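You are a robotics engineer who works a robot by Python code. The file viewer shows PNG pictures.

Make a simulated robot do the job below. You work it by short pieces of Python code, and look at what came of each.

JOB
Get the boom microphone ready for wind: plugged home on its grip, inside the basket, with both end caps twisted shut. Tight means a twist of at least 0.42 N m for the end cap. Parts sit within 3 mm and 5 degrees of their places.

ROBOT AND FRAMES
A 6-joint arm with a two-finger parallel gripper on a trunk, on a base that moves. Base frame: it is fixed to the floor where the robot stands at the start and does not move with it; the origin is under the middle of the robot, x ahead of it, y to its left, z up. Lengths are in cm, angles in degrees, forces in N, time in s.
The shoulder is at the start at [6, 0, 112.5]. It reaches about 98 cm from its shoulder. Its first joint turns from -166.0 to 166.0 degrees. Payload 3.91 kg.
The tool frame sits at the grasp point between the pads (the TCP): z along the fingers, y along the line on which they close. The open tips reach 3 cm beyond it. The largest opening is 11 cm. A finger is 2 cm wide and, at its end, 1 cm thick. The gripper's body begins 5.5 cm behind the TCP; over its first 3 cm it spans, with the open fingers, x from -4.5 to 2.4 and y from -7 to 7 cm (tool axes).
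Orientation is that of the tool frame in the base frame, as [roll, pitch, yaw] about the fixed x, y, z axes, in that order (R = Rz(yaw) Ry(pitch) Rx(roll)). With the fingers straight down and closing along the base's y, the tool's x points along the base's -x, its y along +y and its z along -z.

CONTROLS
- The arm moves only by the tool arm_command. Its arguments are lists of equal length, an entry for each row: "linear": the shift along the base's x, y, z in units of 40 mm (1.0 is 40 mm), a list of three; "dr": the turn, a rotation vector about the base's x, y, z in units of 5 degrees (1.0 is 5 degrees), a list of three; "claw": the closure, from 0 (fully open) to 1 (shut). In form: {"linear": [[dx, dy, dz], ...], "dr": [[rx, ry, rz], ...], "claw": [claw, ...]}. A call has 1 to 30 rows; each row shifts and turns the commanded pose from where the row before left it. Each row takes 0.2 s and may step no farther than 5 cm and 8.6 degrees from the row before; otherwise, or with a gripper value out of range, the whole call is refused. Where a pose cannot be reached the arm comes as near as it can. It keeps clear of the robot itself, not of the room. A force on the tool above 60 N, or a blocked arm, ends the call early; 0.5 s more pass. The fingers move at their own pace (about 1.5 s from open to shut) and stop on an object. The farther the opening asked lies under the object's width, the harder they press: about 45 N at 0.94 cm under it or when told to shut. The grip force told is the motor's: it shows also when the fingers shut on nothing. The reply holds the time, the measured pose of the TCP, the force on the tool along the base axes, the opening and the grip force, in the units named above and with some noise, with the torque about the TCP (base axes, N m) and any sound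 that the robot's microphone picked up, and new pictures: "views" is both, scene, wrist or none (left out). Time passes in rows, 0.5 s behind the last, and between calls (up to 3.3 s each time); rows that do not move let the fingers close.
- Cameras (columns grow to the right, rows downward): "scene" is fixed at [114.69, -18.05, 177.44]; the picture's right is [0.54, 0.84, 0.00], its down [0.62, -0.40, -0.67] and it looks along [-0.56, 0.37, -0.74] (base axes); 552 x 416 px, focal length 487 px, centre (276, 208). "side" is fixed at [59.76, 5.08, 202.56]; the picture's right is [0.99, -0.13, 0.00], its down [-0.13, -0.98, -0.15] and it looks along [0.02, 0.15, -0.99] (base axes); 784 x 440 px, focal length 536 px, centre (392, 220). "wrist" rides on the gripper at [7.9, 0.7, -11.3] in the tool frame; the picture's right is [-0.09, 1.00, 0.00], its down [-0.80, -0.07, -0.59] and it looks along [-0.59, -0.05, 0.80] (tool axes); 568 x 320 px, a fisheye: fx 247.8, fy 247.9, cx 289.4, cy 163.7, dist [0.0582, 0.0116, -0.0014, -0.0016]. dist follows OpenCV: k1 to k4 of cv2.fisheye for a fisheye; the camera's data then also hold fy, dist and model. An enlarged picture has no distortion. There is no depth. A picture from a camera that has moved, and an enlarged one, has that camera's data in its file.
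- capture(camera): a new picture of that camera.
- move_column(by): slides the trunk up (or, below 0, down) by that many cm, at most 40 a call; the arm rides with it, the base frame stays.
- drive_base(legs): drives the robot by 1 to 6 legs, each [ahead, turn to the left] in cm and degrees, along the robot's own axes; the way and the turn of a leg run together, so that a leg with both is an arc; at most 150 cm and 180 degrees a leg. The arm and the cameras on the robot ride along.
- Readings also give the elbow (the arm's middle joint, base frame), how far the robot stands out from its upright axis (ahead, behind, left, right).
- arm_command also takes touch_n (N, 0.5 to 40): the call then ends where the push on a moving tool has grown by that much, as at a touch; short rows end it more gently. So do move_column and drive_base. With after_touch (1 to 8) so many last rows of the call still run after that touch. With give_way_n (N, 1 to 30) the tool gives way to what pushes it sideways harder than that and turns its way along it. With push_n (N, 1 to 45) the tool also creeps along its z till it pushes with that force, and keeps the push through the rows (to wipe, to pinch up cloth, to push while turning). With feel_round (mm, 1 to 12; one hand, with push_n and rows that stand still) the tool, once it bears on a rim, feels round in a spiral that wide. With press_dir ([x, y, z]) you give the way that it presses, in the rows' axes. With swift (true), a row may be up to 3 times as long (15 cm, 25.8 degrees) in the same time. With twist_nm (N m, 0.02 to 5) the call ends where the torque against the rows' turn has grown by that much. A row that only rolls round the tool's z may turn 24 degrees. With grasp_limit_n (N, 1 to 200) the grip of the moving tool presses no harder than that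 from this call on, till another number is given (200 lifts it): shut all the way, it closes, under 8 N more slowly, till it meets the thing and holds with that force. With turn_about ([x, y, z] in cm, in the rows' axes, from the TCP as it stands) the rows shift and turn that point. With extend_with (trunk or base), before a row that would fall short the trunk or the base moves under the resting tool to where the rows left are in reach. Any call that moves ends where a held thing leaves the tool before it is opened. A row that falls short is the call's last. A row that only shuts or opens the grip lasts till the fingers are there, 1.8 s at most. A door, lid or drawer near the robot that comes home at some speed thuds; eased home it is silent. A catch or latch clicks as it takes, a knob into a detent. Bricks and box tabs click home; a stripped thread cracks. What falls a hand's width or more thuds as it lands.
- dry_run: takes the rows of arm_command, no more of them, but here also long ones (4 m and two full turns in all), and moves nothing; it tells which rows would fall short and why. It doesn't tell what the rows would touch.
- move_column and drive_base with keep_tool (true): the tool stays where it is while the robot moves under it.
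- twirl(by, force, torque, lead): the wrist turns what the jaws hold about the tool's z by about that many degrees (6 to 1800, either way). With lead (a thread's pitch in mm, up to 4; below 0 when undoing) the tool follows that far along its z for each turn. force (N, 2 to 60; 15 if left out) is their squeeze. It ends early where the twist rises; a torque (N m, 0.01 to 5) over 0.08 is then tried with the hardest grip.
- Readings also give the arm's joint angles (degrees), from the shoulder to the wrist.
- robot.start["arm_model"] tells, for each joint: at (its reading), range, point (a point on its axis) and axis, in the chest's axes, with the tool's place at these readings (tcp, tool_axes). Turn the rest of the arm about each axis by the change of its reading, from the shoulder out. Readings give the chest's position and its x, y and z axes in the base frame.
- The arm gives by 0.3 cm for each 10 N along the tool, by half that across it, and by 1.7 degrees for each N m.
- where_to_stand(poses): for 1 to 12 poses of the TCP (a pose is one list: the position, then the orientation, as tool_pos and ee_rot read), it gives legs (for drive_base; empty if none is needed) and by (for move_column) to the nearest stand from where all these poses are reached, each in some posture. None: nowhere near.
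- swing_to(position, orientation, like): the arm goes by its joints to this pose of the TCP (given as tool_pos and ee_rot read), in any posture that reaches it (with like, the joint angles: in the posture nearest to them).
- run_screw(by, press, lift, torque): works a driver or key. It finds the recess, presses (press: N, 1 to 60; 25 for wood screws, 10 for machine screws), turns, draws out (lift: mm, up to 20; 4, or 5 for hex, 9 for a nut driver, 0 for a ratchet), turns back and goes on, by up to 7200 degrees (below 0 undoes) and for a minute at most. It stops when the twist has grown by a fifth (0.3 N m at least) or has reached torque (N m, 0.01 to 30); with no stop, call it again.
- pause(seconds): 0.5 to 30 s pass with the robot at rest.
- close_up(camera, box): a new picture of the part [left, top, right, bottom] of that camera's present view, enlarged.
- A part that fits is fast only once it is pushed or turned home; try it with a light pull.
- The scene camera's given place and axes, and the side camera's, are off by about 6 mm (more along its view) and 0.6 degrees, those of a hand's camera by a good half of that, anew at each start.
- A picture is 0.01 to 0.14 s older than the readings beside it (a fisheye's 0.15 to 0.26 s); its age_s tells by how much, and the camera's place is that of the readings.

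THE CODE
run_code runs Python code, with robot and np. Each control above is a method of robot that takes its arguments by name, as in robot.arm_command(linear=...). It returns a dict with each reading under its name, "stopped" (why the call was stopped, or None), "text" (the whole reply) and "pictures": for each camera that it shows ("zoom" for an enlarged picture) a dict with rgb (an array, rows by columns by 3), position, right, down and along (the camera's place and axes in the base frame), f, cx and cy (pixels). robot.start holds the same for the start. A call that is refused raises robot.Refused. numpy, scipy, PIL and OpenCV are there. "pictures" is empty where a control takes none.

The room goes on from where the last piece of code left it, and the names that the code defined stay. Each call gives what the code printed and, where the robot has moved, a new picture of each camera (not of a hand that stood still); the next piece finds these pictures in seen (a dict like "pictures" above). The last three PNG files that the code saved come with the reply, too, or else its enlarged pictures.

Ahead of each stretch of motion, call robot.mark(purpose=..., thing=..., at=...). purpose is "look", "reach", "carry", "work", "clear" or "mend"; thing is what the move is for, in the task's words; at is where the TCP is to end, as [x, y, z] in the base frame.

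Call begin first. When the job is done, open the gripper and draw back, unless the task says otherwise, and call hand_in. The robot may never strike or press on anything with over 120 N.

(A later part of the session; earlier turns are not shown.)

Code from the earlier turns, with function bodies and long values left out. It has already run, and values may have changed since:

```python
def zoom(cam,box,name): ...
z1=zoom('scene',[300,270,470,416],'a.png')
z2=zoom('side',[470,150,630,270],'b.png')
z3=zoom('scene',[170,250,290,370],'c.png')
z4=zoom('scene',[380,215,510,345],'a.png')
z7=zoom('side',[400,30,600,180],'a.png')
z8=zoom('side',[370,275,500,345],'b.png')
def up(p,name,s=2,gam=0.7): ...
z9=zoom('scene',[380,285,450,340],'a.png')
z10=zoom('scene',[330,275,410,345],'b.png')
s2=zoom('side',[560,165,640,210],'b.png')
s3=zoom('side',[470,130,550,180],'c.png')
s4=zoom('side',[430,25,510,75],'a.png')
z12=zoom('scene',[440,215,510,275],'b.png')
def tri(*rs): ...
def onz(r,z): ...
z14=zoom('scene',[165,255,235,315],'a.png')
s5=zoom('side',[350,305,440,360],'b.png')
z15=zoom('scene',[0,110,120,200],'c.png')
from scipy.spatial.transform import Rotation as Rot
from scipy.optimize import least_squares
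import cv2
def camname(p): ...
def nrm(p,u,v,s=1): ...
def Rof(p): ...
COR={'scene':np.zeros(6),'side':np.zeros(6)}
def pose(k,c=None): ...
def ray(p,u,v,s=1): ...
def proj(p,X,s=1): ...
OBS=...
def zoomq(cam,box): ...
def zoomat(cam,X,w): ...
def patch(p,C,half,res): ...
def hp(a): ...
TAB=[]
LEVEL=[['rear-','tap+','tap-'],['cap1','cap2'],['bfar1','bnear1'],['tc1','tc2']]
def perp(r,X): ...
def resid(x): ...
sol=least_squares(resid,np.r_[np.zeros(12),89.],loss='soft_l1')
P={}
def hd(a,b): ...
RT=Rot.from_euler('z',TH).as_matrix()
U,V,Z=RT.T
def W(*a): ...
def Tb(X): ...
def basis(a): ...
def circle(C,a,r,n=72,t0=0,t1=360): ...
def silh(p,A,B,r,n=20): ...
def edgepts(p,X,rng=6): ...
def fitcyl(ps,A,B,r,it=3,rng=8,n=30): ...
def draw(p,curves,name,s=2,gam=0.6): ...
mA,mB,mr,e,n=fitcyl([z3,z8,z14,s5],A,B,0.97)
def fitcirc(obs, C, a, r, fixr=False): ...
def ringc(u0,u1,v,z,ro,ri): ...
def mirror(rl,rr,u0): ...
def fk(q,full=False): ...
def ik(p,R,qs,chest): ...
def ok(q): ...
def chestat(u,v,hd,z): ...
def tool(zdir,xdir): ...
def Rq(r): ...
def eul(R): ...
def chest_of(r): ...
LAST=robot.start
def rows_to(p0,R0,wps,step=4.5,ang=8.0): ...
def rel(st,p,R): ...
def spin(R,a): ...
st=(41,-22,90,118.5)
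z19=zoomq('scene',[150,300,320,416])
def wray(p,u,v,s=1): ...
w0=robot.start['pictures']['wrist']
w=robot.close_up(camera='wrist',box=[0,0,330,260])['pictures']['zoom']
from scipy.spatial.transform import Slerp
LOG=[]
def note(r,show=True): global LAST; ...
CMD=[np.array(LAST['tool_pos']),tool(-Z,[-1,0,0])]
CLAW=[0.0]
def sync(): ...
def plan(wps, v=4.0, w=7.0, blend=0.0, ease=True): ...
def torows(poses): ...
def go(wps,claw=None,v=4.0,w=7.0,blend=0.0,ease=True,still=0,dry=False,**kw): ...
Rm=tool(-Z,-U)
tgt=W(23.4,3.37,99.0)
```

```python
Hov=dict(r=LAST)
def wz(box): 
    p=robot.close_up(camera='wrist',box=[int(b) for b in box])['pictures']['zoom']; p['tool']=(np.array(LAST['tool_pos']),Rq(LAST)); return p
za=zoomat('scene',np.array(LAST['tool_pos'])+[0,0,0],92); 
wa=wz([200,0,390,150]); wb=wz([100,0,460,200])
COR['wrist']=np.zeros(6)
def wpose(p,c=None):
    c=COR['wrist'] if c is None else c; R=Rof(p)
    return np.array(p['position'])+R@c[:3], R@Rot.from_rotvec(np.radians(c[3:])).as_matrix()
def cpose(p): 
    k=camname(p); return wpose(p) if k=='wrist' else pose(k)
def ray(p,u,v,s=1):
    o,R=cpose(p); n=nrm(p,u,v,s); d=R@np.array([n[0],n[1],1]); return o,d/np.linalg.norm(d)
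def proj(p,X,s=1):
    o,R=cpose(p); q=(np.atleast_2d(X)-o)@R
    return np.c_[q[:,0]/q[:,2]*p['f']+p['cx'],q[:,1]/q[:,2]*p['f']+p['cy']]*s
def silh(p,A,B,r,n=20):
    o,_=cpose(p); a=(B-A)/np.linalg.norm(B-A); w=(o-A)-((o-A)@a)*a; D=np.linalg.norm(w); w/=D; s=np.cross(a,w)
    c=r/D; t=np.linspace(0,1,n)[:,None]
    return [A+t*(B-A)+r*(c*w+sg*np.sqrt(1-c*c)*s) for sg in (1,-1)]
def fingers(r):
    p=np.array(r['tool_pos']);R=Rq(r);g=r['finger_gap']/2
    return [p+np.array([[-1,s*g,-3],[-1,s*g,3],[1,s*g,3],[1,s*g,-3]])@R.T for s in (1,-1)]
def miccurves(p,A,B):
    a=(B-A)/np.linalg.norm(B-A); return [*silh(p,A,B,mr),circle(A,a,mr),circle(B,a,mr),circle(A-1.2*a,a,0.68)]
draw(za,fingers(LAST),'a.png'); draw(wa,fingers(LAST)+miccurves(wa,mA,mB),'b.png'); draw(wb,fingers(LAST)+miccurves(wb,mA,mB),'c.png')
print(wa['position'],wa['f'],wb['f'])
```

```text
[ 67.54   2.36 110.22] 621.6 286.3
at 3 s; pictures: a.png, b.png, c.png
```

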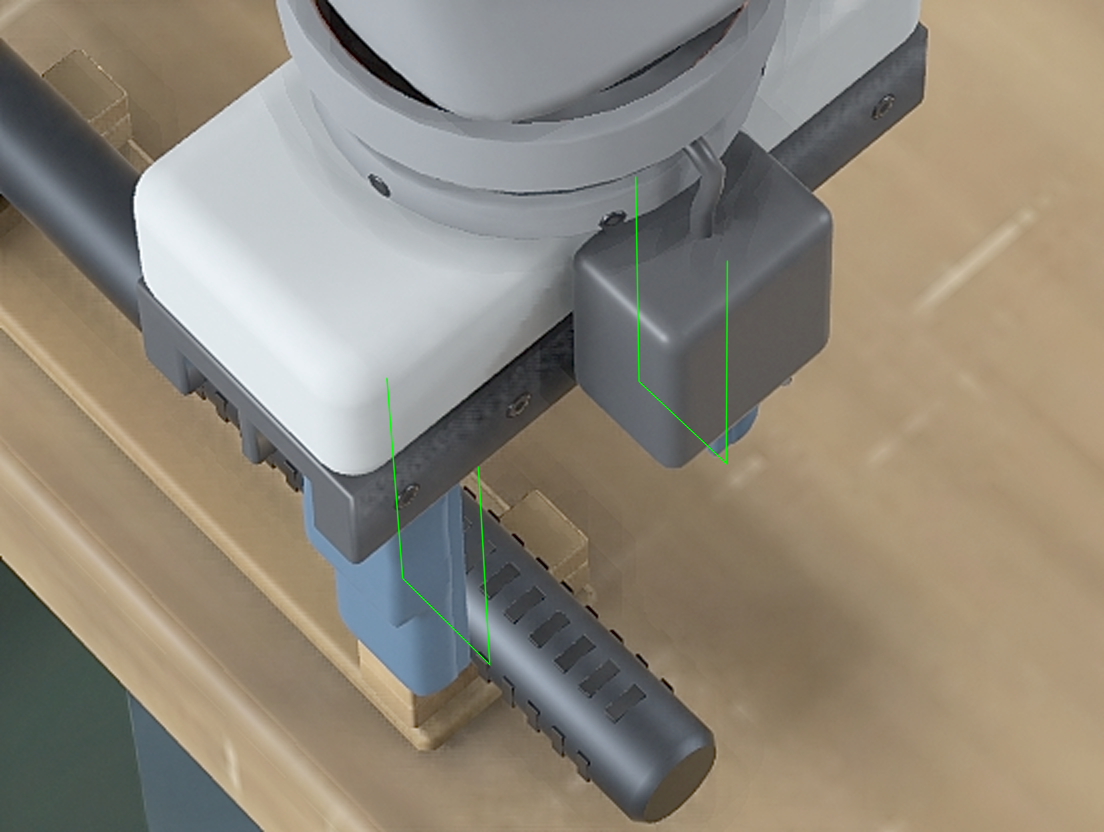

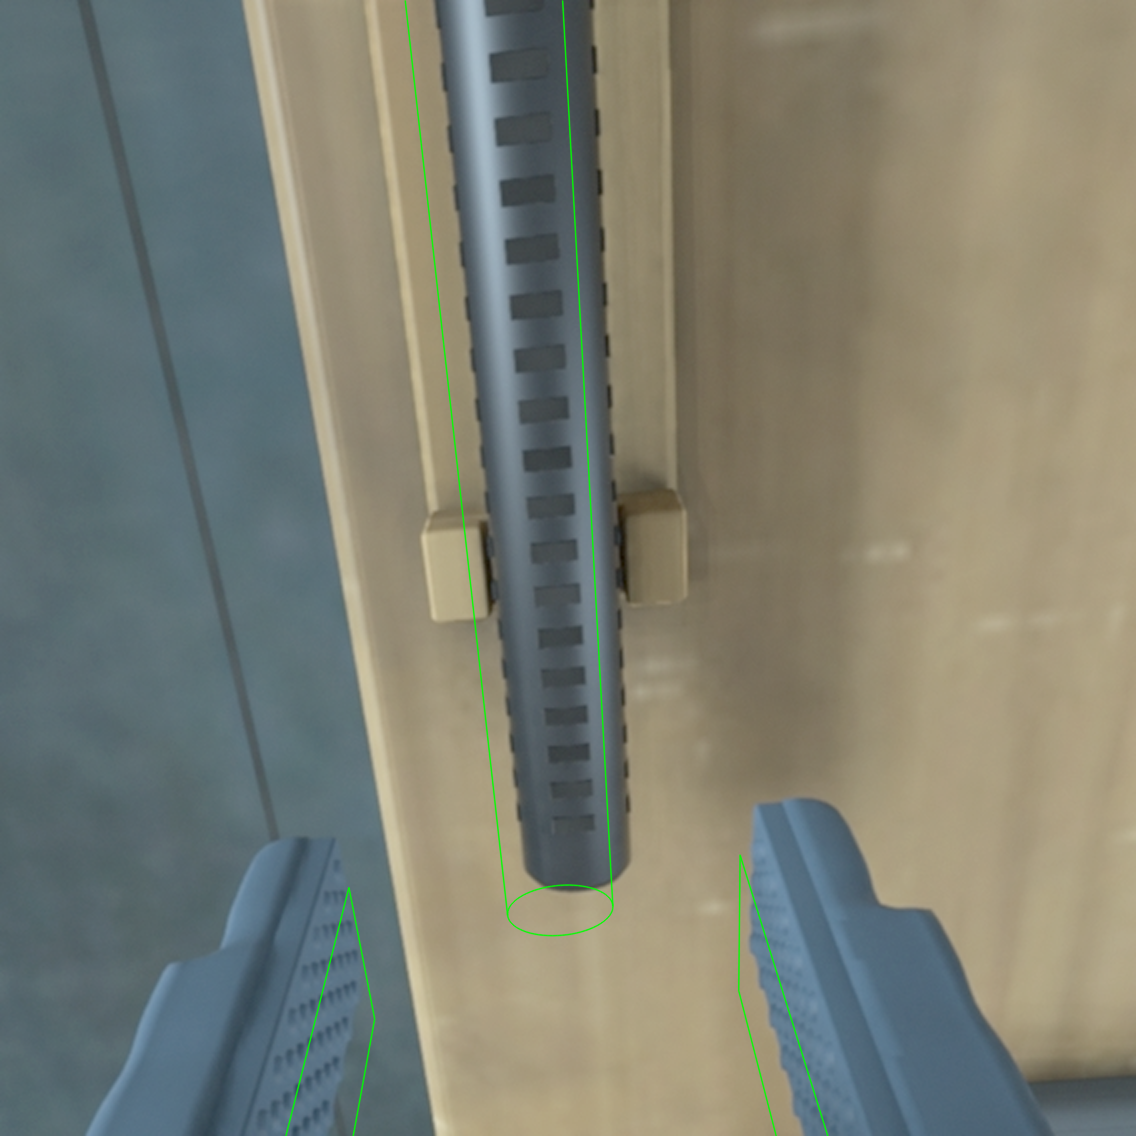

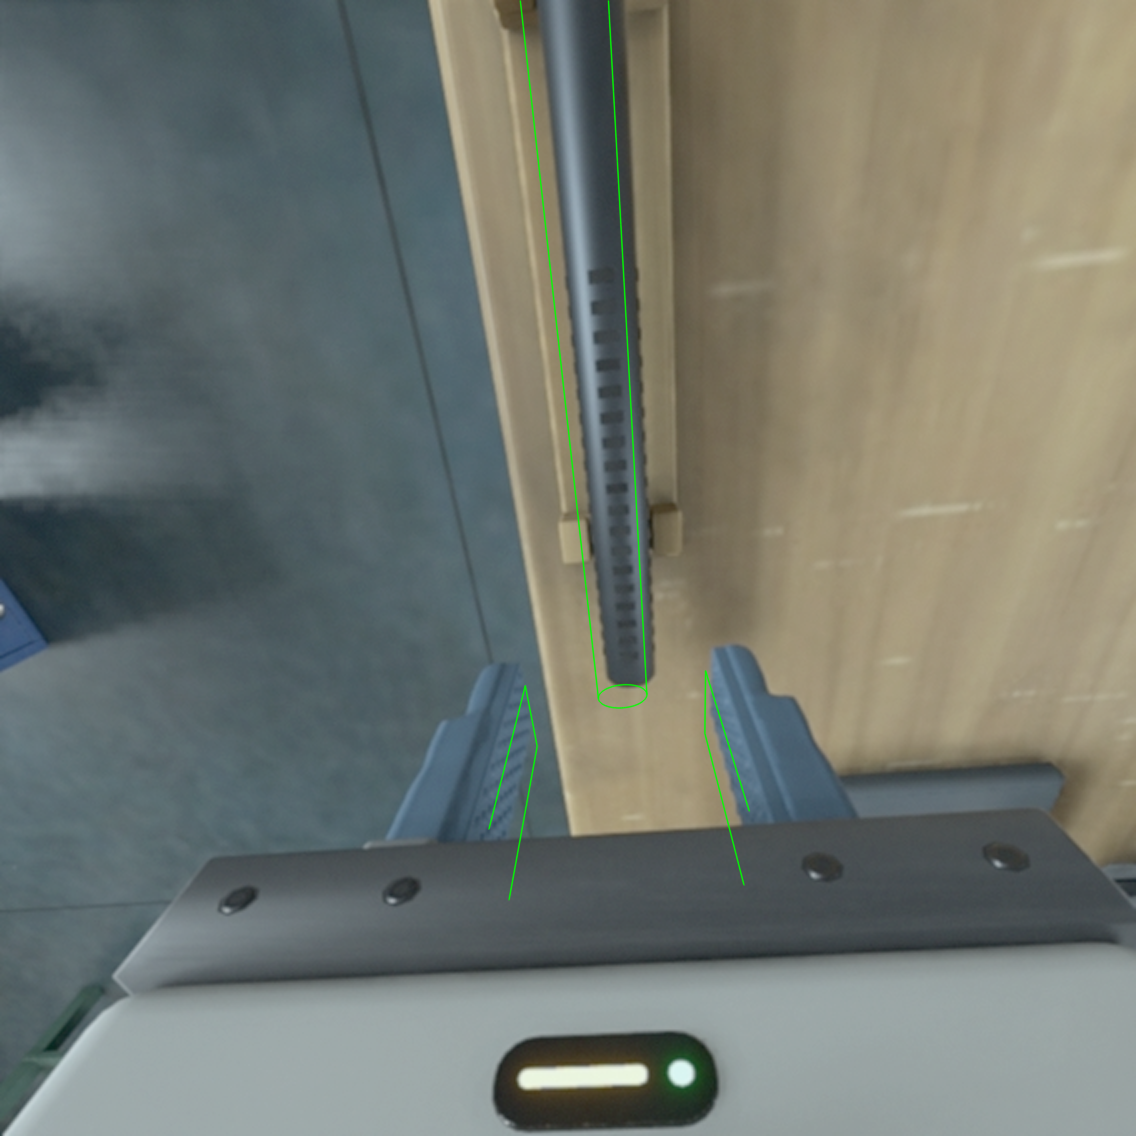

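```python
def wzoomat(X,w):
    p=seen['wrist'] if False else robot.capture(camera='wrist')['pictures']['wrist']
    q=(np.array(X)-p['position'])@Rof(p); K=np.array([[p['f'],0,p['cx']],[0,p['fy'],p['cy']],[0,0,1]])
    u,v=cv2.fisheye.distortPoints(np.array([[q[:2]/q[2]]]),K,np.array(p['dist'],float))[0,0]
    l=min(max(u-w/2,0),568-w);t=min(max(v-w/2,0),320-w)
    return wz([l,t,l+w,t+w])
ZT=88.28
def matchtab(a,b,C,h=2.5,sr=1.2):
    A=hp(patch(a,C,h,0.05)); B=hp(patch(b,C,h+sr,0.05))
    m=cv2.matchTemplate(B,A,cv2.TM_CCOEFF_NORMED); _,mx,_,loc=cv2.minMaxLoc(m)
    d=(np.array(loc)-(B.shape[0]-A.shape[0])/2)*0.05
    return mx,d,[(a,*proj(a,C)[0],1),(b,*proj(b,C+[d[0],d[1],0])[0],1)]
olds=[o[0] for v in TAB for o in v]+[z1,z2,z3,z8]
def inside(p,C,h):
    uv=proj(p,C+np.array([[h,h,0],[h,-h,0],[-h,h,0],[-h,-h,0]])); H,Wd=p['rgb'].shape[:2]
    return (uv>0).all() and (uv[:,0]<Wd).all() and (uv[:,1]<H).all()
wc=wz([330,0,500,140]); wd=wz([430,0,560,120])
for uvv in [(16,10),(21,10),(15,16),(21,16),(25,13),(16,22),(22,22),(12,12),(12,20),(18,28),(12,28),(24,28)]:
    C=W(*uvv,ZT); res=[]
    for a in (wc,wd,wb):
        if not inside(a,C,2.6): continue
        for b in olds:
            if camname(b)=='side' and inside(b,C,3.7):
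                res.append(matchtab(a,b,C)); break
        break
    for mx,d,ob in res:
        print(uvv,round(mx,2),d)
        if mx>0.7: TAB.append(ob)
def tp(r): return np.array(r['tool_pos']),Rq(r),r['finger_gap']
t0=tp(robot.start); t1=tp(Hov['r'])
# (pose, kind, sx, sy, obs)
HAND=[(t0,'s2',-1,-1,(z15,104,388,2)),(t0,'s1',-1,-1,(z15,236,344,2)),(t0,'s1',-1,1,(z15,548,240,2)),(t0,'s2',-1,1,(z15,672,199,2)),
(t0,'p',-1,-1,(z15,235,764,2)),(t0,'p',-1,1,(z15,853,533,2)),
(t1,'s2',-1,-1,(za,407,495,2)),(t1,'s1',-1,-1,(za,518,405,2)),(t1,'s2',-1,1,(za,882,106,2)),(t1,'p',-1,-1,(za,470,664,2)),
(t1,'s2',1,-1,(wb,237,899,2)),(t1,'s1',1,-1,(wb,401,890,2)),(t1,'s1',1,1,(wb,822,867,2)),(t1,'s2',1,1,(wb,1005,857,2)),
(t1,'p',1,-1,(wa,334,839,2)),(t1,'p',1,1,(wa,756,806,2))]
def lm(h,t,kind,sx,sy):
    p,R,g=t
    l=[sx*h[0],sy*h[1 if kind=='s1' else 2],h[3]] if kind!='p' else [sx*h[4],sy*(g/2+h[6]),h[5]]
    return p+R@np.array(l)
def resid(x):
    COR['scene']=x[:6];COR['side']=x[6:12];COR['wrist']=x[13:19];h=x[19:26]
    r=[x[:6]/[.4,.4,.8,.4,.4,.4],x[6:12]/[.4,.4,.8,.4,.4,.4],x[13:19]/[.25,.25,.45,.25,.25,.25],(h-[2.3,2.9,5.2,-6.5,0.95,3,0.05])/[.2,1,1,.5,.15,.15,.08]]
    P={}
    for k,v in OBS.items():
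        rs=[ray(*o) for o in v];X,_=tri(*rs);P[k]=X
        for q in rs:r.append(perp(q,X)/0.06)
    for v in TAB:
        rs=[ray(*o) for o in v];X=np.mean([onz(q,x[12]) for q in rs],0)
        for q in rs:r.append(perp(q,X)/0.04)
    for L in LEVEL:
        z=np.array([P[k][2] for k in L]);r.append((z-z.mean())/0.08)
    for t,kind,sx,sy,o in HAND:r.append(perp(ray(*o),lm(h,t,kind,sx,sy))/(0.08 if kind=='p' else 0.05))
    return np.concatenate(r)
xx=np.r_[sol.x,np.zeros(6),2.3,2.9,5.2,-6.5,0.95,3,0.05]
sol2=least_squares(resid,xx,loss='soft_l1');resid(sol2.x)
print(sol2.x,sol2.cost);print(np.sqrt(np.diag(np.linalg.inv(sol2.jac.T@sol2.jac))))
for t,kind,sx,sy,o in HAND:print(kind,perp(ray(*o),lm(sol2.x[19:],t,kind,sx,sy)),end='; ')
print()
for k,v in OBS.items():
    X,e=tri(*[ray(*o) for o in v]);print(k,Tb(X),Tb(X)-Tb(P[k]),round(e[0],3))
```

```text
(16, 10) 0.92 [ 0.85 -0.2 ]
(21, 10) 0.95 [ 0.85 -0.2 ]
(15, 16) 0.96 [ 0.85 -0.2 ]
(25, 13) 0.96 [ 0.85 -0.2 ]
(16, 22) 0.95 [ 0.85 -0.25]
(22, 22) 0.97 [ 0.85 -0.25]
(12, 12) 0.88 [ 0.85 -0.2 ]
(12, 20) 0.94 [ 0.85 -0.25]
(18, 28) 0.96 [ 0.85 -0.3 ]
[ 0.08 -0.04 -0.38 -0.2   0.28 -0.83 -0.13  0.13 -0.08 -0.   -0.06  0.06 87.9   0.09  0.51  0.6  -0.07 -0.22 -0.3   2.3   2.52  4.59 -6.34  0.95
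  3.02  0.09] 14.404883006945091
[0.2  0.18 0.14 0.09 0.13 0.05 0.28 0.26 0.21 0.14 0.14 0.09 0.2  0.04 0.11 0.14 0.22 0.16 0.15 0.06 0.03 0.03 0.16 0.08 0.14 0.04]
s2 [ 0.01 -0.  ]; s1 [ 0.01 -0.01]; s1 [-0. -0.]; s2 [-0.01  0.01]; p [-0.03 -0.  ]; p [0.02 0.02]; s2 [0.02 0.01]; s1 [ 0. -0.]; s2 [0.   0.01]; p [-0.01 -0.  ]; s2 [ 0.02 -0.01]; s1 [ 0.01 -0.  ]; s1 [-0.01 -0.01]; s2 [-0.01 -0.01]; p [-0. -0.]; p [-0.01  0.01]; 
rear- [ 33.93  14.76 102.55] [ 0.09  0.3  -0.26] 0.027
tip+ [ 54.92  16.78 102.48] [ 0.21  0.35 -0.28] 0.006
tip- [ 54.96  15.2  102.36] [ 0.21  0.34 -0.29] 0.023
tap+ [ 53.76  17.17 102.61] [ 0.2   0.35 -0.28] 0.008
tap- [ 53.73  14.8  102.57] [ 0.21  0.33 -0.29] 0.032
slotL [40.78 27.63 88.08] [ 0.12  0.44 -0.39] 0.011
slotR [42.06 27.65 87.97] [ 0.13  0.44 -0.39] 0.004
tc1 [-0.09  0.2  87.95] [-0.09  0.2  -0.39] 0.031
tc2 [-0.2  61.32 87.95] [-0.2   0.65 -0.39] 0.051
scr1 [ 5.81  0.29 87.91] [-0.06  0.21 -0.39] 0.014
cap1 [ 6.74 50.48 93.93] [-0.13  0.54 -0.33] 0.033
cap2 [23.65 45.35 93.64] [-0.01  0.52 -0.32] 0.024
blk [ 9.45  1.66 89.89] [-0.04  0.22 -0.37] 0.018
bfar1 [41.31 54.53 95.83] [ 0.09  0.61 -0.29] 0.018
bnear1 [41.41 27.79 95.63] [ 0.12  0.42 -0.32] 0.001
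at 3 s; pictures: 073_zoom.png, 074_zoom.png
```

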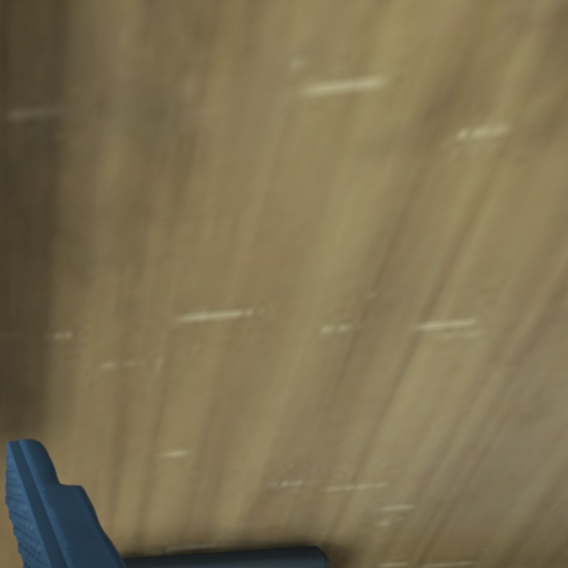

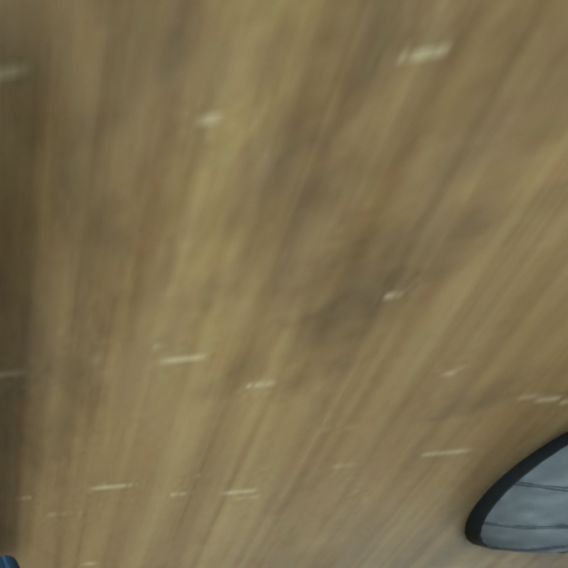

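```python
def update():
    global P
    P={k:tri(*[ray(*o) for o in v])[0] for k,v in OBS.items()}
update(); ZT=sol2.x[12]
TH=np.radians(11.45); O=np.r_[P['tc1'][:2],0]; RT=Rot.from_euler('z',TH).as_matrix(); U,V,Z=RT.T
def chestat(u,v,hd,z): return W(u,v,z),Rot.from_euler('z',hd+np.degrees(TH),degrees=True).as_matrix()
for k in P: print(k,Tb(P[k]))
A,_=tri(ray(z14,514,324,2),ray(s5,631,344,2)); B,_=tri(ray(z3,393,327),ray(z8,668,121))
mA,mB,mr,e,n=fitcyl([z3,z8,z14,s5,wa,wb],A-[0,0,.3],B-[0,0,.3],0.95); print('mic',Tb(mA),Tb(mB),mr,e,n)
bA,bB,br,e,n=fitcyl([z4,z7,z9,s3,s4,z12],P['bnear1']-[0,0,3.8],P['bfar1']-[0,0,3.8],3.9); print('basket',Tb(bA),Tb(bB),br,e,n)
zc=105.28;vc=15.94
cur=ringc(41.97,42.97,vc,zc,1.34,1.18)+ringc(50.5,51.5,vc,zc,1.34,1.18)+[circle(W(36.97,vc,zc),U,0.78)]
draw(z10,cur,'a.png');draw(s2,cur,'b.png');draw(wa,fingers(LAST)+miccurves(wa,mA,mB),'c.png')
print('rest end',Tb(onz(ray(wa,660,603,2),ZT+2)),Tb(onz(ray(za,428,750,2),ZT)))
```

```text
rear- [ 34.05  14.5  102.55]
tip+ [ 55.04  16.47 102.48]
tip- [ 55.08  14.89 102.36]
tap+ [ 53.88  16.87 102.61]
tap- [ 53.85  14.49 102.57]
slotL [40.92 27.35 88.08]
slotR [42.2  27.37 87.97]
tc1 [ 0.    0.   87.95]
tc2 [ 0.   61.12 87.95]
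scr1 [ 5.9   0.08 87.91]
cap1 [ 6.92 50.26 93.93]
cap2 [23.82 45.11 93.64]
blk [ 9.54  1.44 89.89]
bfar1 [41.51 54.25 95.83]
bnear1 [41.55 27.51 95.63]
mic [ 4.98  3.37 90.18] [25.8   3.41 90.15] 0.9406958551043624 0.013795087070147483 244
basket [41.6  27.51 91.83] [41.47 54.25 92.02] 3.8884184229047247 0.030885784258742888 177
rest end [21.61  4.98 89.9 ] [21.74  1.55 87.9 ]
at 3 s; pictures: a.png, b.png, c.png
```

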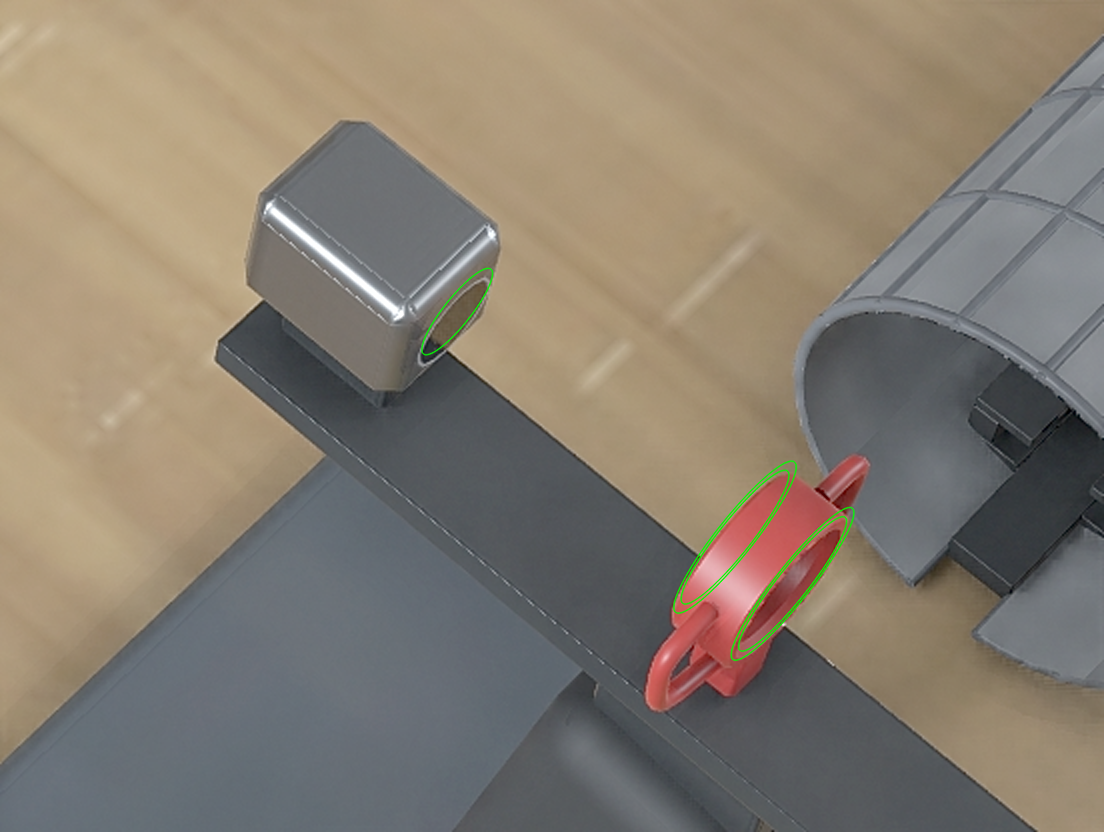

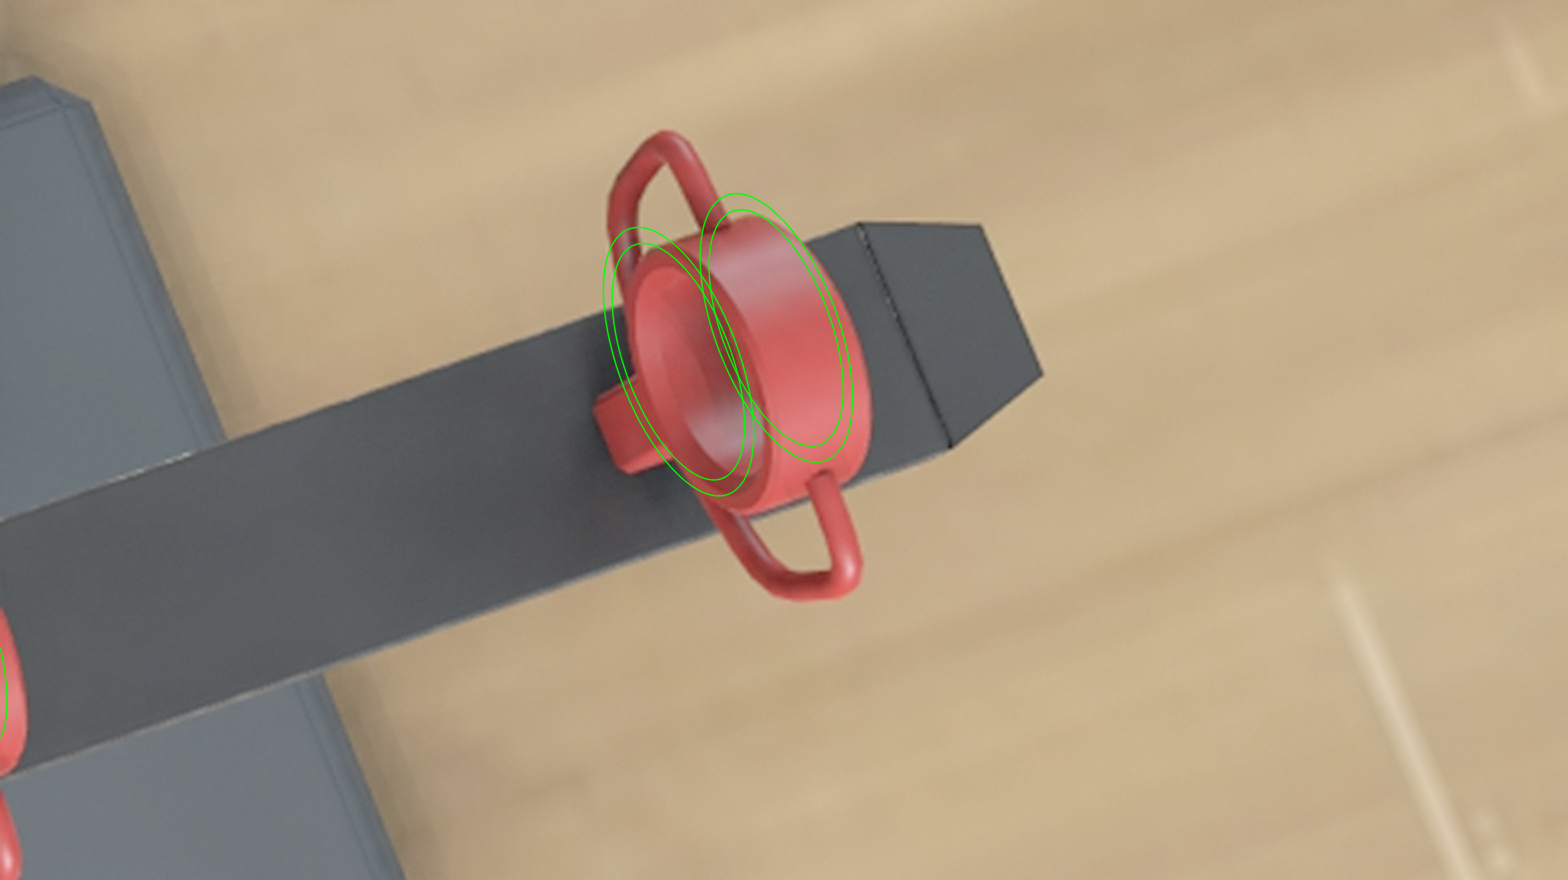

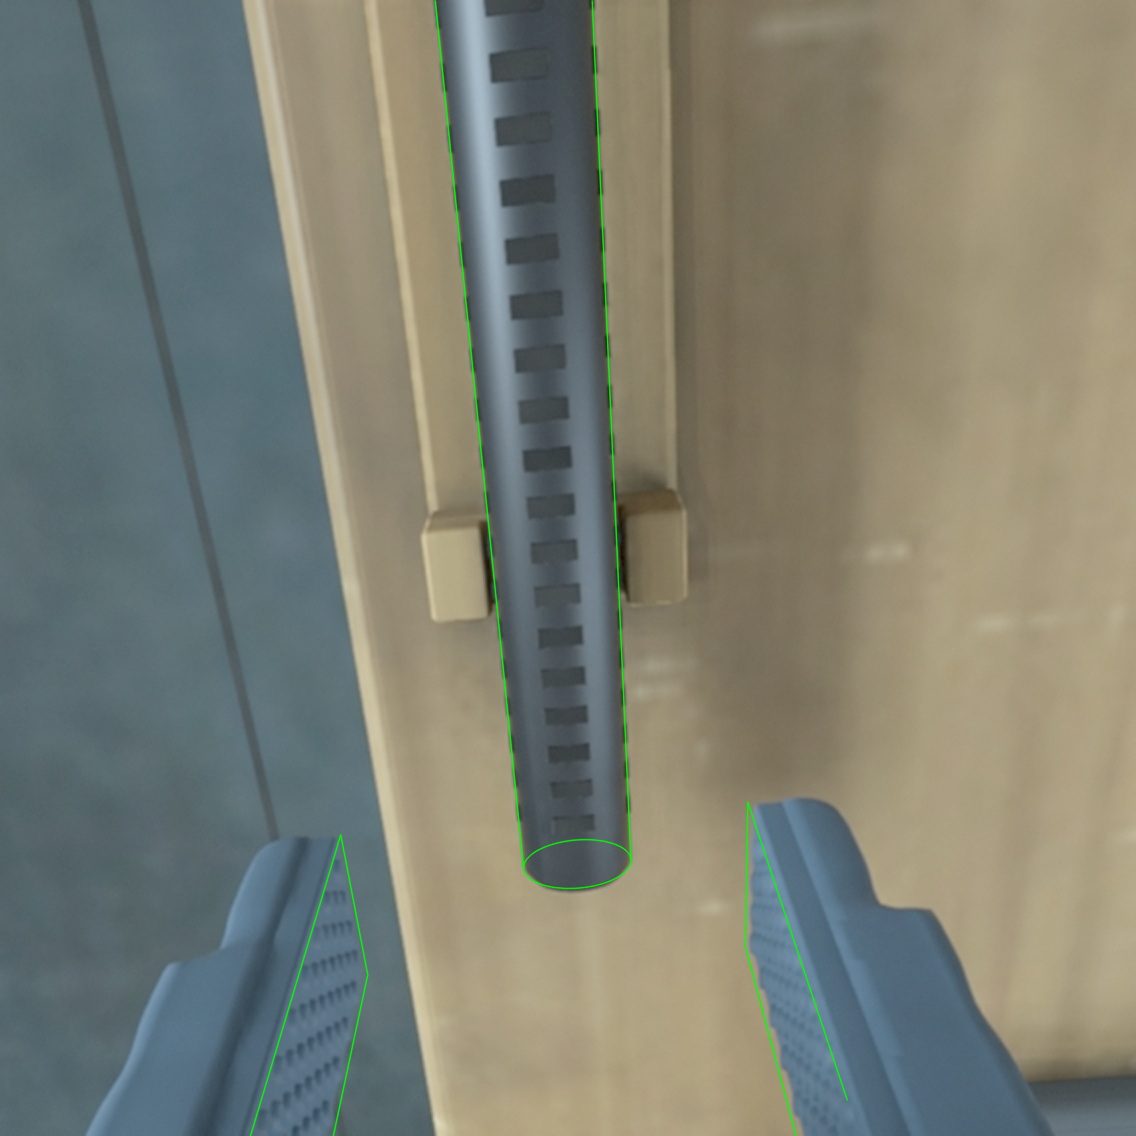

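```python
vc=15.68; zc=105.26
Rm=tool(-Z,-U)
g=W(23.4,3.39,91.42)
robot.mark(purpose='reach',thing='boom microphone',at=g.tolist())
r=go([(g,Rm)],claw=0.62,v=2.0)
r=note(robot.arm_command(linear=[[0,0,0]]*3,dr=[[0,0,0]]*3,claw=[1,1,1])); CLAW[0]=1
G1=LAST
```

```text
t 4.9 stop None | T [23.49  3.26 91.16] x [-1.0, -0.001, 0.002] z [-0.002, -0.002, -1.0] 
  F [-0.06  0.22  0.2 ] M [-0.01 -0.02  0.01] gap 4.19 grip 0.1 q [-3.1, 60.4, 0.0, 62.8, -0.2, 56.8, -8.2] chest z 112.53
  > joints allow a turn about the tool's z of: [180.0, -160.0]
t 6.2 stop None | T [23.53  3.25 91.19] x [-1.0, -0.001, 0.002] z [-0.002, -0.003, -1.0] 
  F [-0.29  0.57 -0.4 ] M [0.02 0.01 0.03] gap 1.78 grip 44.9 q [-3.1, 60.5, 0.0, 62.7, -0.2, 56.9, -8.2] chest z 112.53
  > mean force: [0.2, -0.13, 0.18]
  > joints allow a turn about the tool's z of: [180.0, -160.0]
at 6 s; pictures: scene, wrist, side
```

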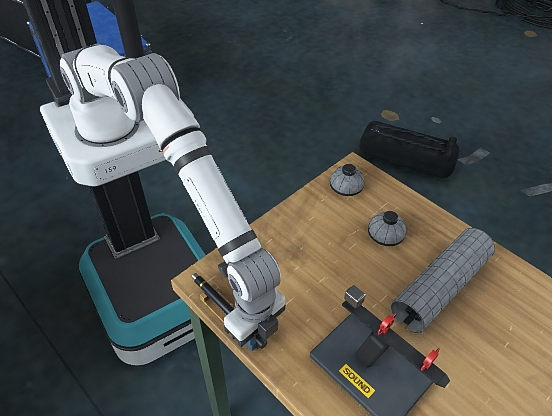

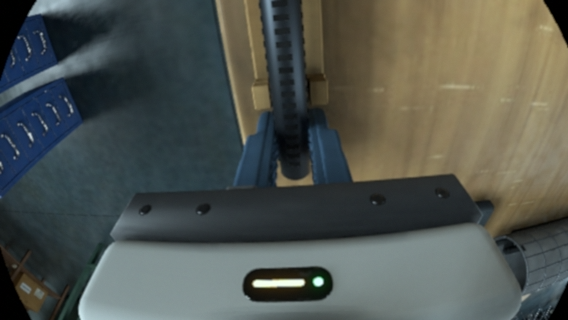

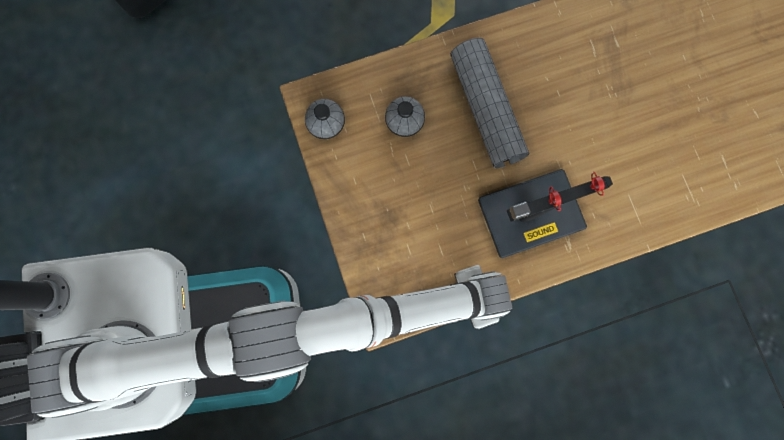

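```python
def tryik(p,R,seed,st):
    q,e=ik(p,R,seed,chestat(*st)); return q if e<0.02 else q*np.nan
for u in (40,42,44,46):
  for v in (-24,-22,-20):
    st=(u,v,90,118.3)
    a=tryik(W(6.9,50.3,99),tool(-Z,-V),[-25,70,0,40,0,70,20],st)
    b=tryik(W(67,15.7,105.3),tool(-U,Z),[50,55,0,100,40,110,15],st); b2=tryik(W(69.5,15.7,105.3),tool(-U,Z),[50,55,0,100,40,110,15],st)
    c=tryik(W(22.5,15.7,105.3),tool(U,Z),[-50,55,0,100,-40,110,-15],st)
    d=tryik(W(44,15.7,106),tool(-Z,-U),[0,10,0,138,0,30,90],st)
    print(u,v,'cap1 elbow',round(a[3]),0,'front J6',round(b[5],1),round(b2[5],1),'rear J6',round(c[5],1),'bask elbow',round(d[3],1)) if not np.isnan(a[3]) else print(u,v,'cap1 out','front J6',round(b[5],1),round(b2[5],1),'rear',round(c[5],1),round(d[3],1))
```

```text
40 -24 cap1 elbow 33 0 front J6 114.2 117.0 rear J6 104.8 bask elbow 137.7
40 -22 cap1 elbow 45 0 front J6 113.5 116.2 rear J6 103.9 bask elbow 140.9
40 -20 cap1 elbow 53 0 front J6 112.7 115.5 rear J6 103.0 bask elbow 144.1
42 -24 cap1 elbow 25 0 front J6 112.1 114.7 rear J6 106.7 bask elbow 138.0
42 -22 cap1 elbow 39 0 front J6 111.3 114.0 rear J6 105.8 bask elbow 141.2
42 -20 cap1 elbow 49 0 front J6 110.5 113.3 rear J6 104.9 bask elbow 144.4
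44 -24 cap1 out front J6 110.1 112.6 rear 108.6 138.1
44 -22 cap1 elbow 33 0 front J6 109.3 111.8 rear J6 107.8 bask elbow 141.3
44 -20 cap1 elbow 44 0 front J6 108.4 111.1 rear J6 106.9 bask elbow 144.5
46 -24 cap1 out front J6 108.1 110.6 rear 110.6 138.0
46 -22 cap1 elbow 22 0 front J6 107.3 109.8 rear J6 109.8 bask elbow 141.2
46 -20 cap1 elbow 38 0 front J6 106.4 109.0 rear J6 109.0 bask elbow 144.4
at 6 s; pictures: none, as the robot has not moved
```

```python
ST=(43.3,-21.5,90,118.3)
robot.mark(purpose='carry',thing='boom microphone',at=W(74,vc,zc+1.1).tolist())
r=note(robot.move_column(by=5.8)); CMD[0]=CMD[0]+[0,0,r['chest position'][2]-G1['chest position'][2]]
pc,Rc=rel(ST,W(75,vc,113),Rm); print(pc,eul(Rc))
wps=[(CMD[0]+[-3,-3,9],CMD[1]),(pc,Rc)]
go(wps,blend=1.5,dry=True)
zb=zoomat('scene',np.array(LAST['tool_pos'])-9*U,110)
we=wz([170,0,410,190])
up(zb,'a.png');up(we,'b.png')
```

```text
t 7.5 stop None | T [23.63  3.21 97.07] x [-1.0, -0.001, -0.002] z [0.002, -0.002, -1.0] 
  F [ 0.19 -1.06 -1.5 ] M [ 0.03 -0.17  0.01] gap 1.78 grip 45.0 q [-3.1, 60.4, 0.0, 62.9, -0.1, 56.5, -8.2] chest z 118.36
[ 37.32 -31.68 113.04] [-179.97135211263077, 0.005729577216014248, 90.00000143239424]
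19 rows: every row is in reach
at 8 s; pictures: scene, wrist, side, a.png, b.png
```

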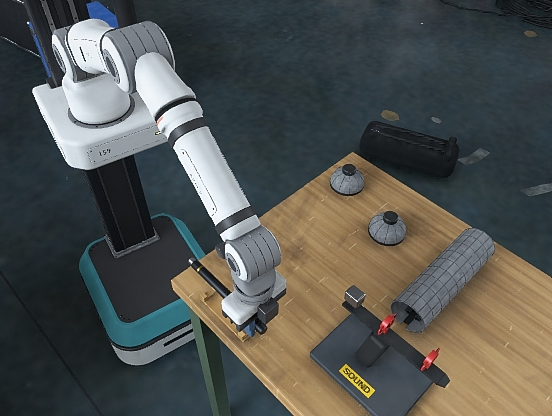

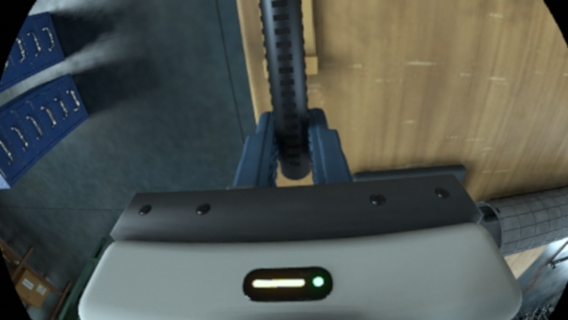

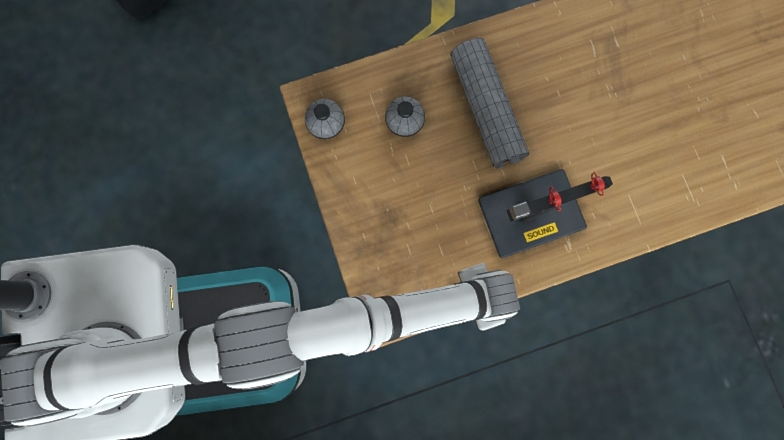

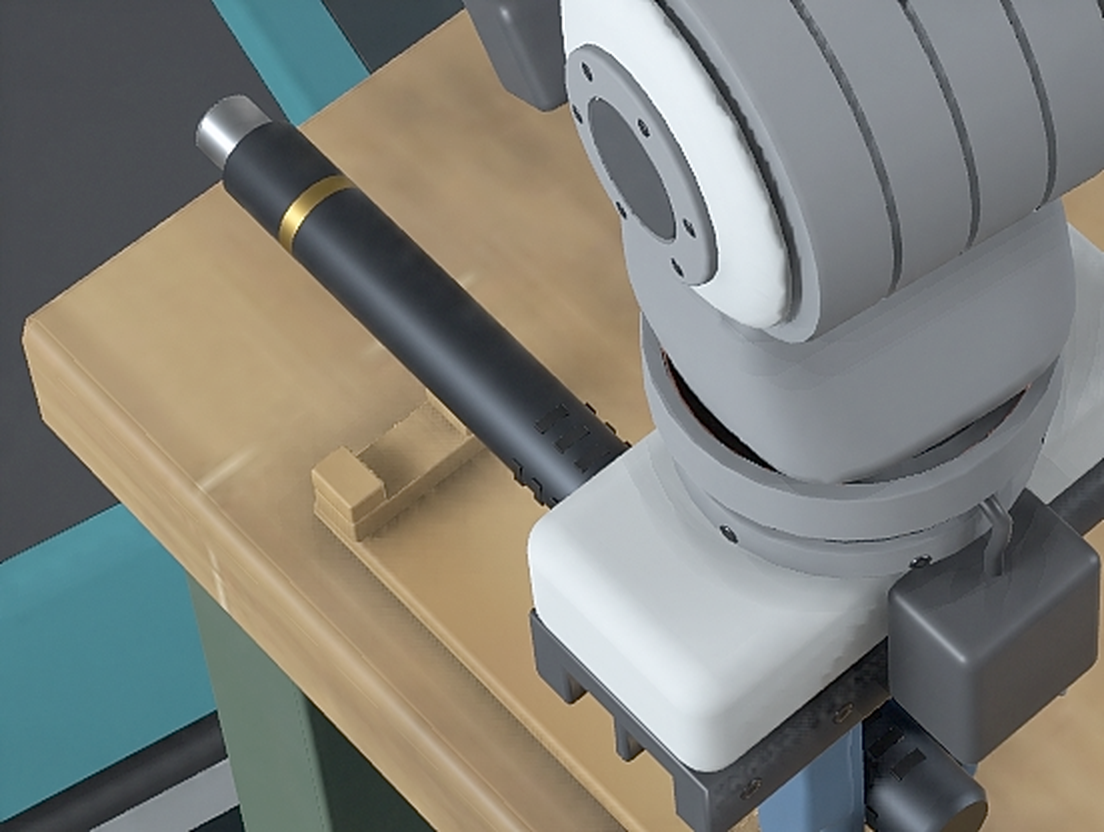

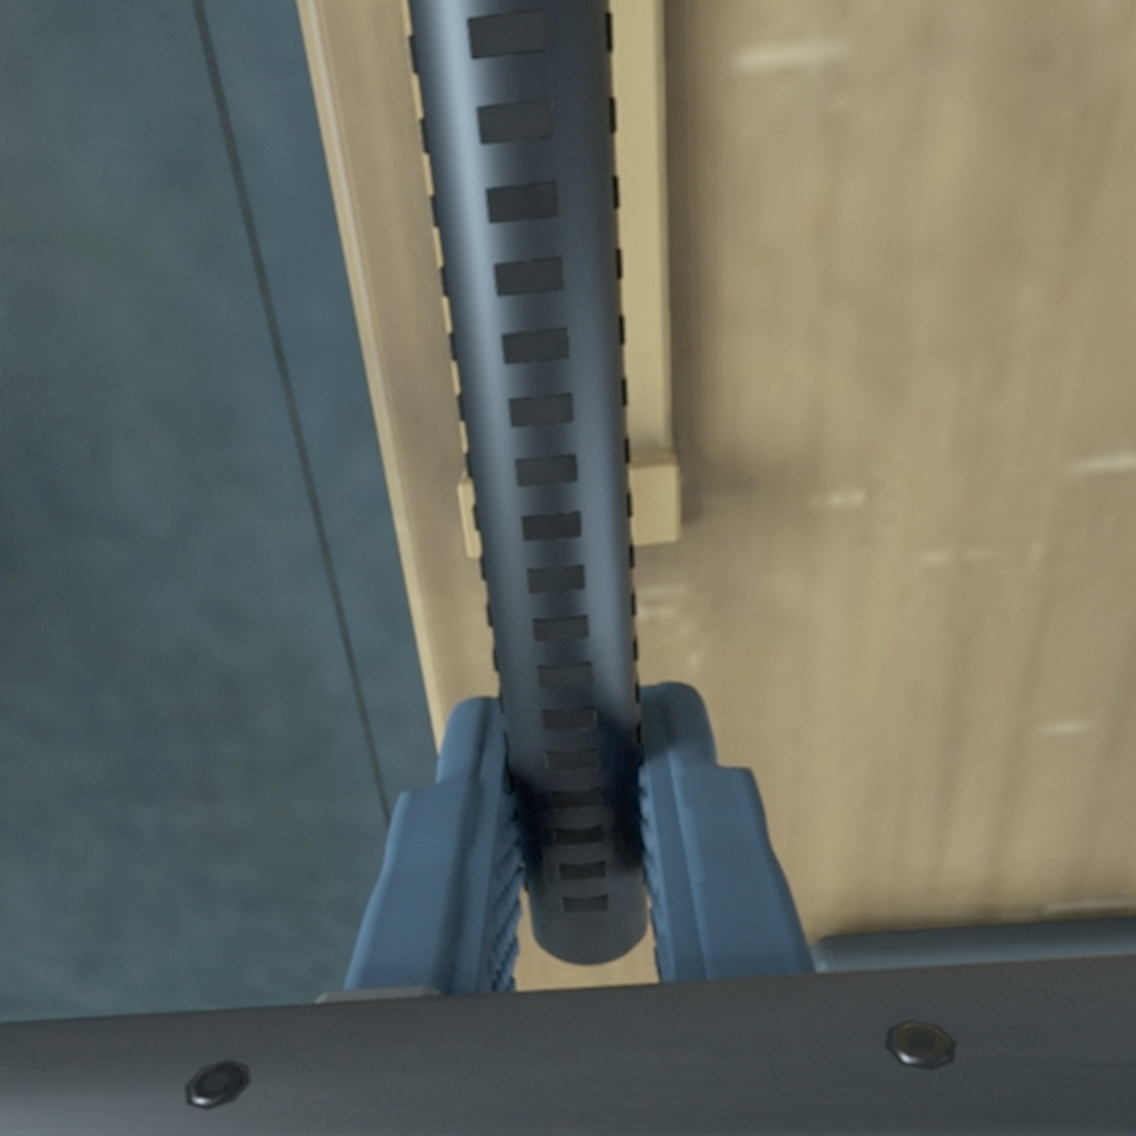

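```python
p,R,_=tp(LAST); pg,Rg,_=tp(G1)
A0=p+R@(Rg.T@(mA-pg)); B0=p+R@(Rg.T@(mB-pg))
A1,B1,r1,e,n=fitcyl([zb,we],A0,A0+(B0-A0)*0.8,0.94,n=50); B1=A1+(B1-A1)/0.8
print('expected',R.T@(A0-p),R.T@(B0-p)); print('fit',R.T@(A1-p),R.T@(B1-p),r1,e,n)
micA,micB=R.T@(A1-p),R.T@(B1-p)
draw(zb,miccurves(zb,A1,B1),'a.png')
def sim(x,legs,n=20):
    out=[np.array(x,float)]
    for d,a in legs:
        for i in range(n):
            u,v,h=out[-1]; hm=np.radians(h+a/n/2); out.append(np.array([u+d/n*np.cos(hm),v+d/n*np.sin(hm),h+a/n]))
    return np.array(out)
def basenow():
    c,Rc=chest_of(LAST); t=Tb(c); return np.array([t[0],t[1],np.degrees(np.arctan2(Rc[1,0],Rc[0,0])-TH)])
x0=basenow(); print(x0)
def legs_of(y): return [[16,y[0]],[y[1],0],[np.radians(90-x0[2]-y[0])*25,90-x0[2]-y[0]]]
s=least_squares(lambda y:sim(x0,legs_of(y))[-1][:2]-[43.3,-31],[-45,50]); legs=legs_of(s.x); print(legs)
tr=sim(x0,legs)
def clear(pt,x):
    h=np.radians(x[2]); d=np.array(pt)-x[:2]; l=np.abs([d[0]*np.cos(h)+d[1]*np.sin(h),-d[0]*np.sin(h)+d[1]*np.cos(h)])-26.3
    return np.linalg.norm(np.maximum(l,0))
print('min clearance to table corner',min(clear((0,0),x) for x in tr),'lowest v',tr[:,1].min(),tr[-1])
r=go(wps,blend=1.5)
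```

```text
expected [18.55  0.14  1.04] [-2.28  0.16  1.04]
fit [18.55  0.35  1.71] [-2.28  0.23  1.38] 0.9563770253007156 0.012814091521830606 126
[-51.2   14.68 -11.45]
[[16, np.float64(-43.62626764818913)], [np.float64(62.730150193465235), 0], [np.float64(63.30146342413576), np.float64(145.07626764818912)]]
min clearance to table corner 1.4730102688863198 lowest v -55.983457146780275 [ 43.3 -31.   90. ]
t 11.8 stop None | T [-20.98 -23.8  112.8 ] x [0.199, 0.98, -0.002] z [-0.002, -0.001, -1.0] 
  F [-1.22 -0.47 -2.3 ] M [-0.15  0.05 -0.01] gap 1.78 grip 45.3 q [45.1, 16.3, 0.0, 116.4, -0.2, 47.2, 45.2] chest z 118.36
  > joints allow a turn about the tool's z of: [120.0, -210.0]
at 12 s; pictures: scene, wrist, side, a.png
```

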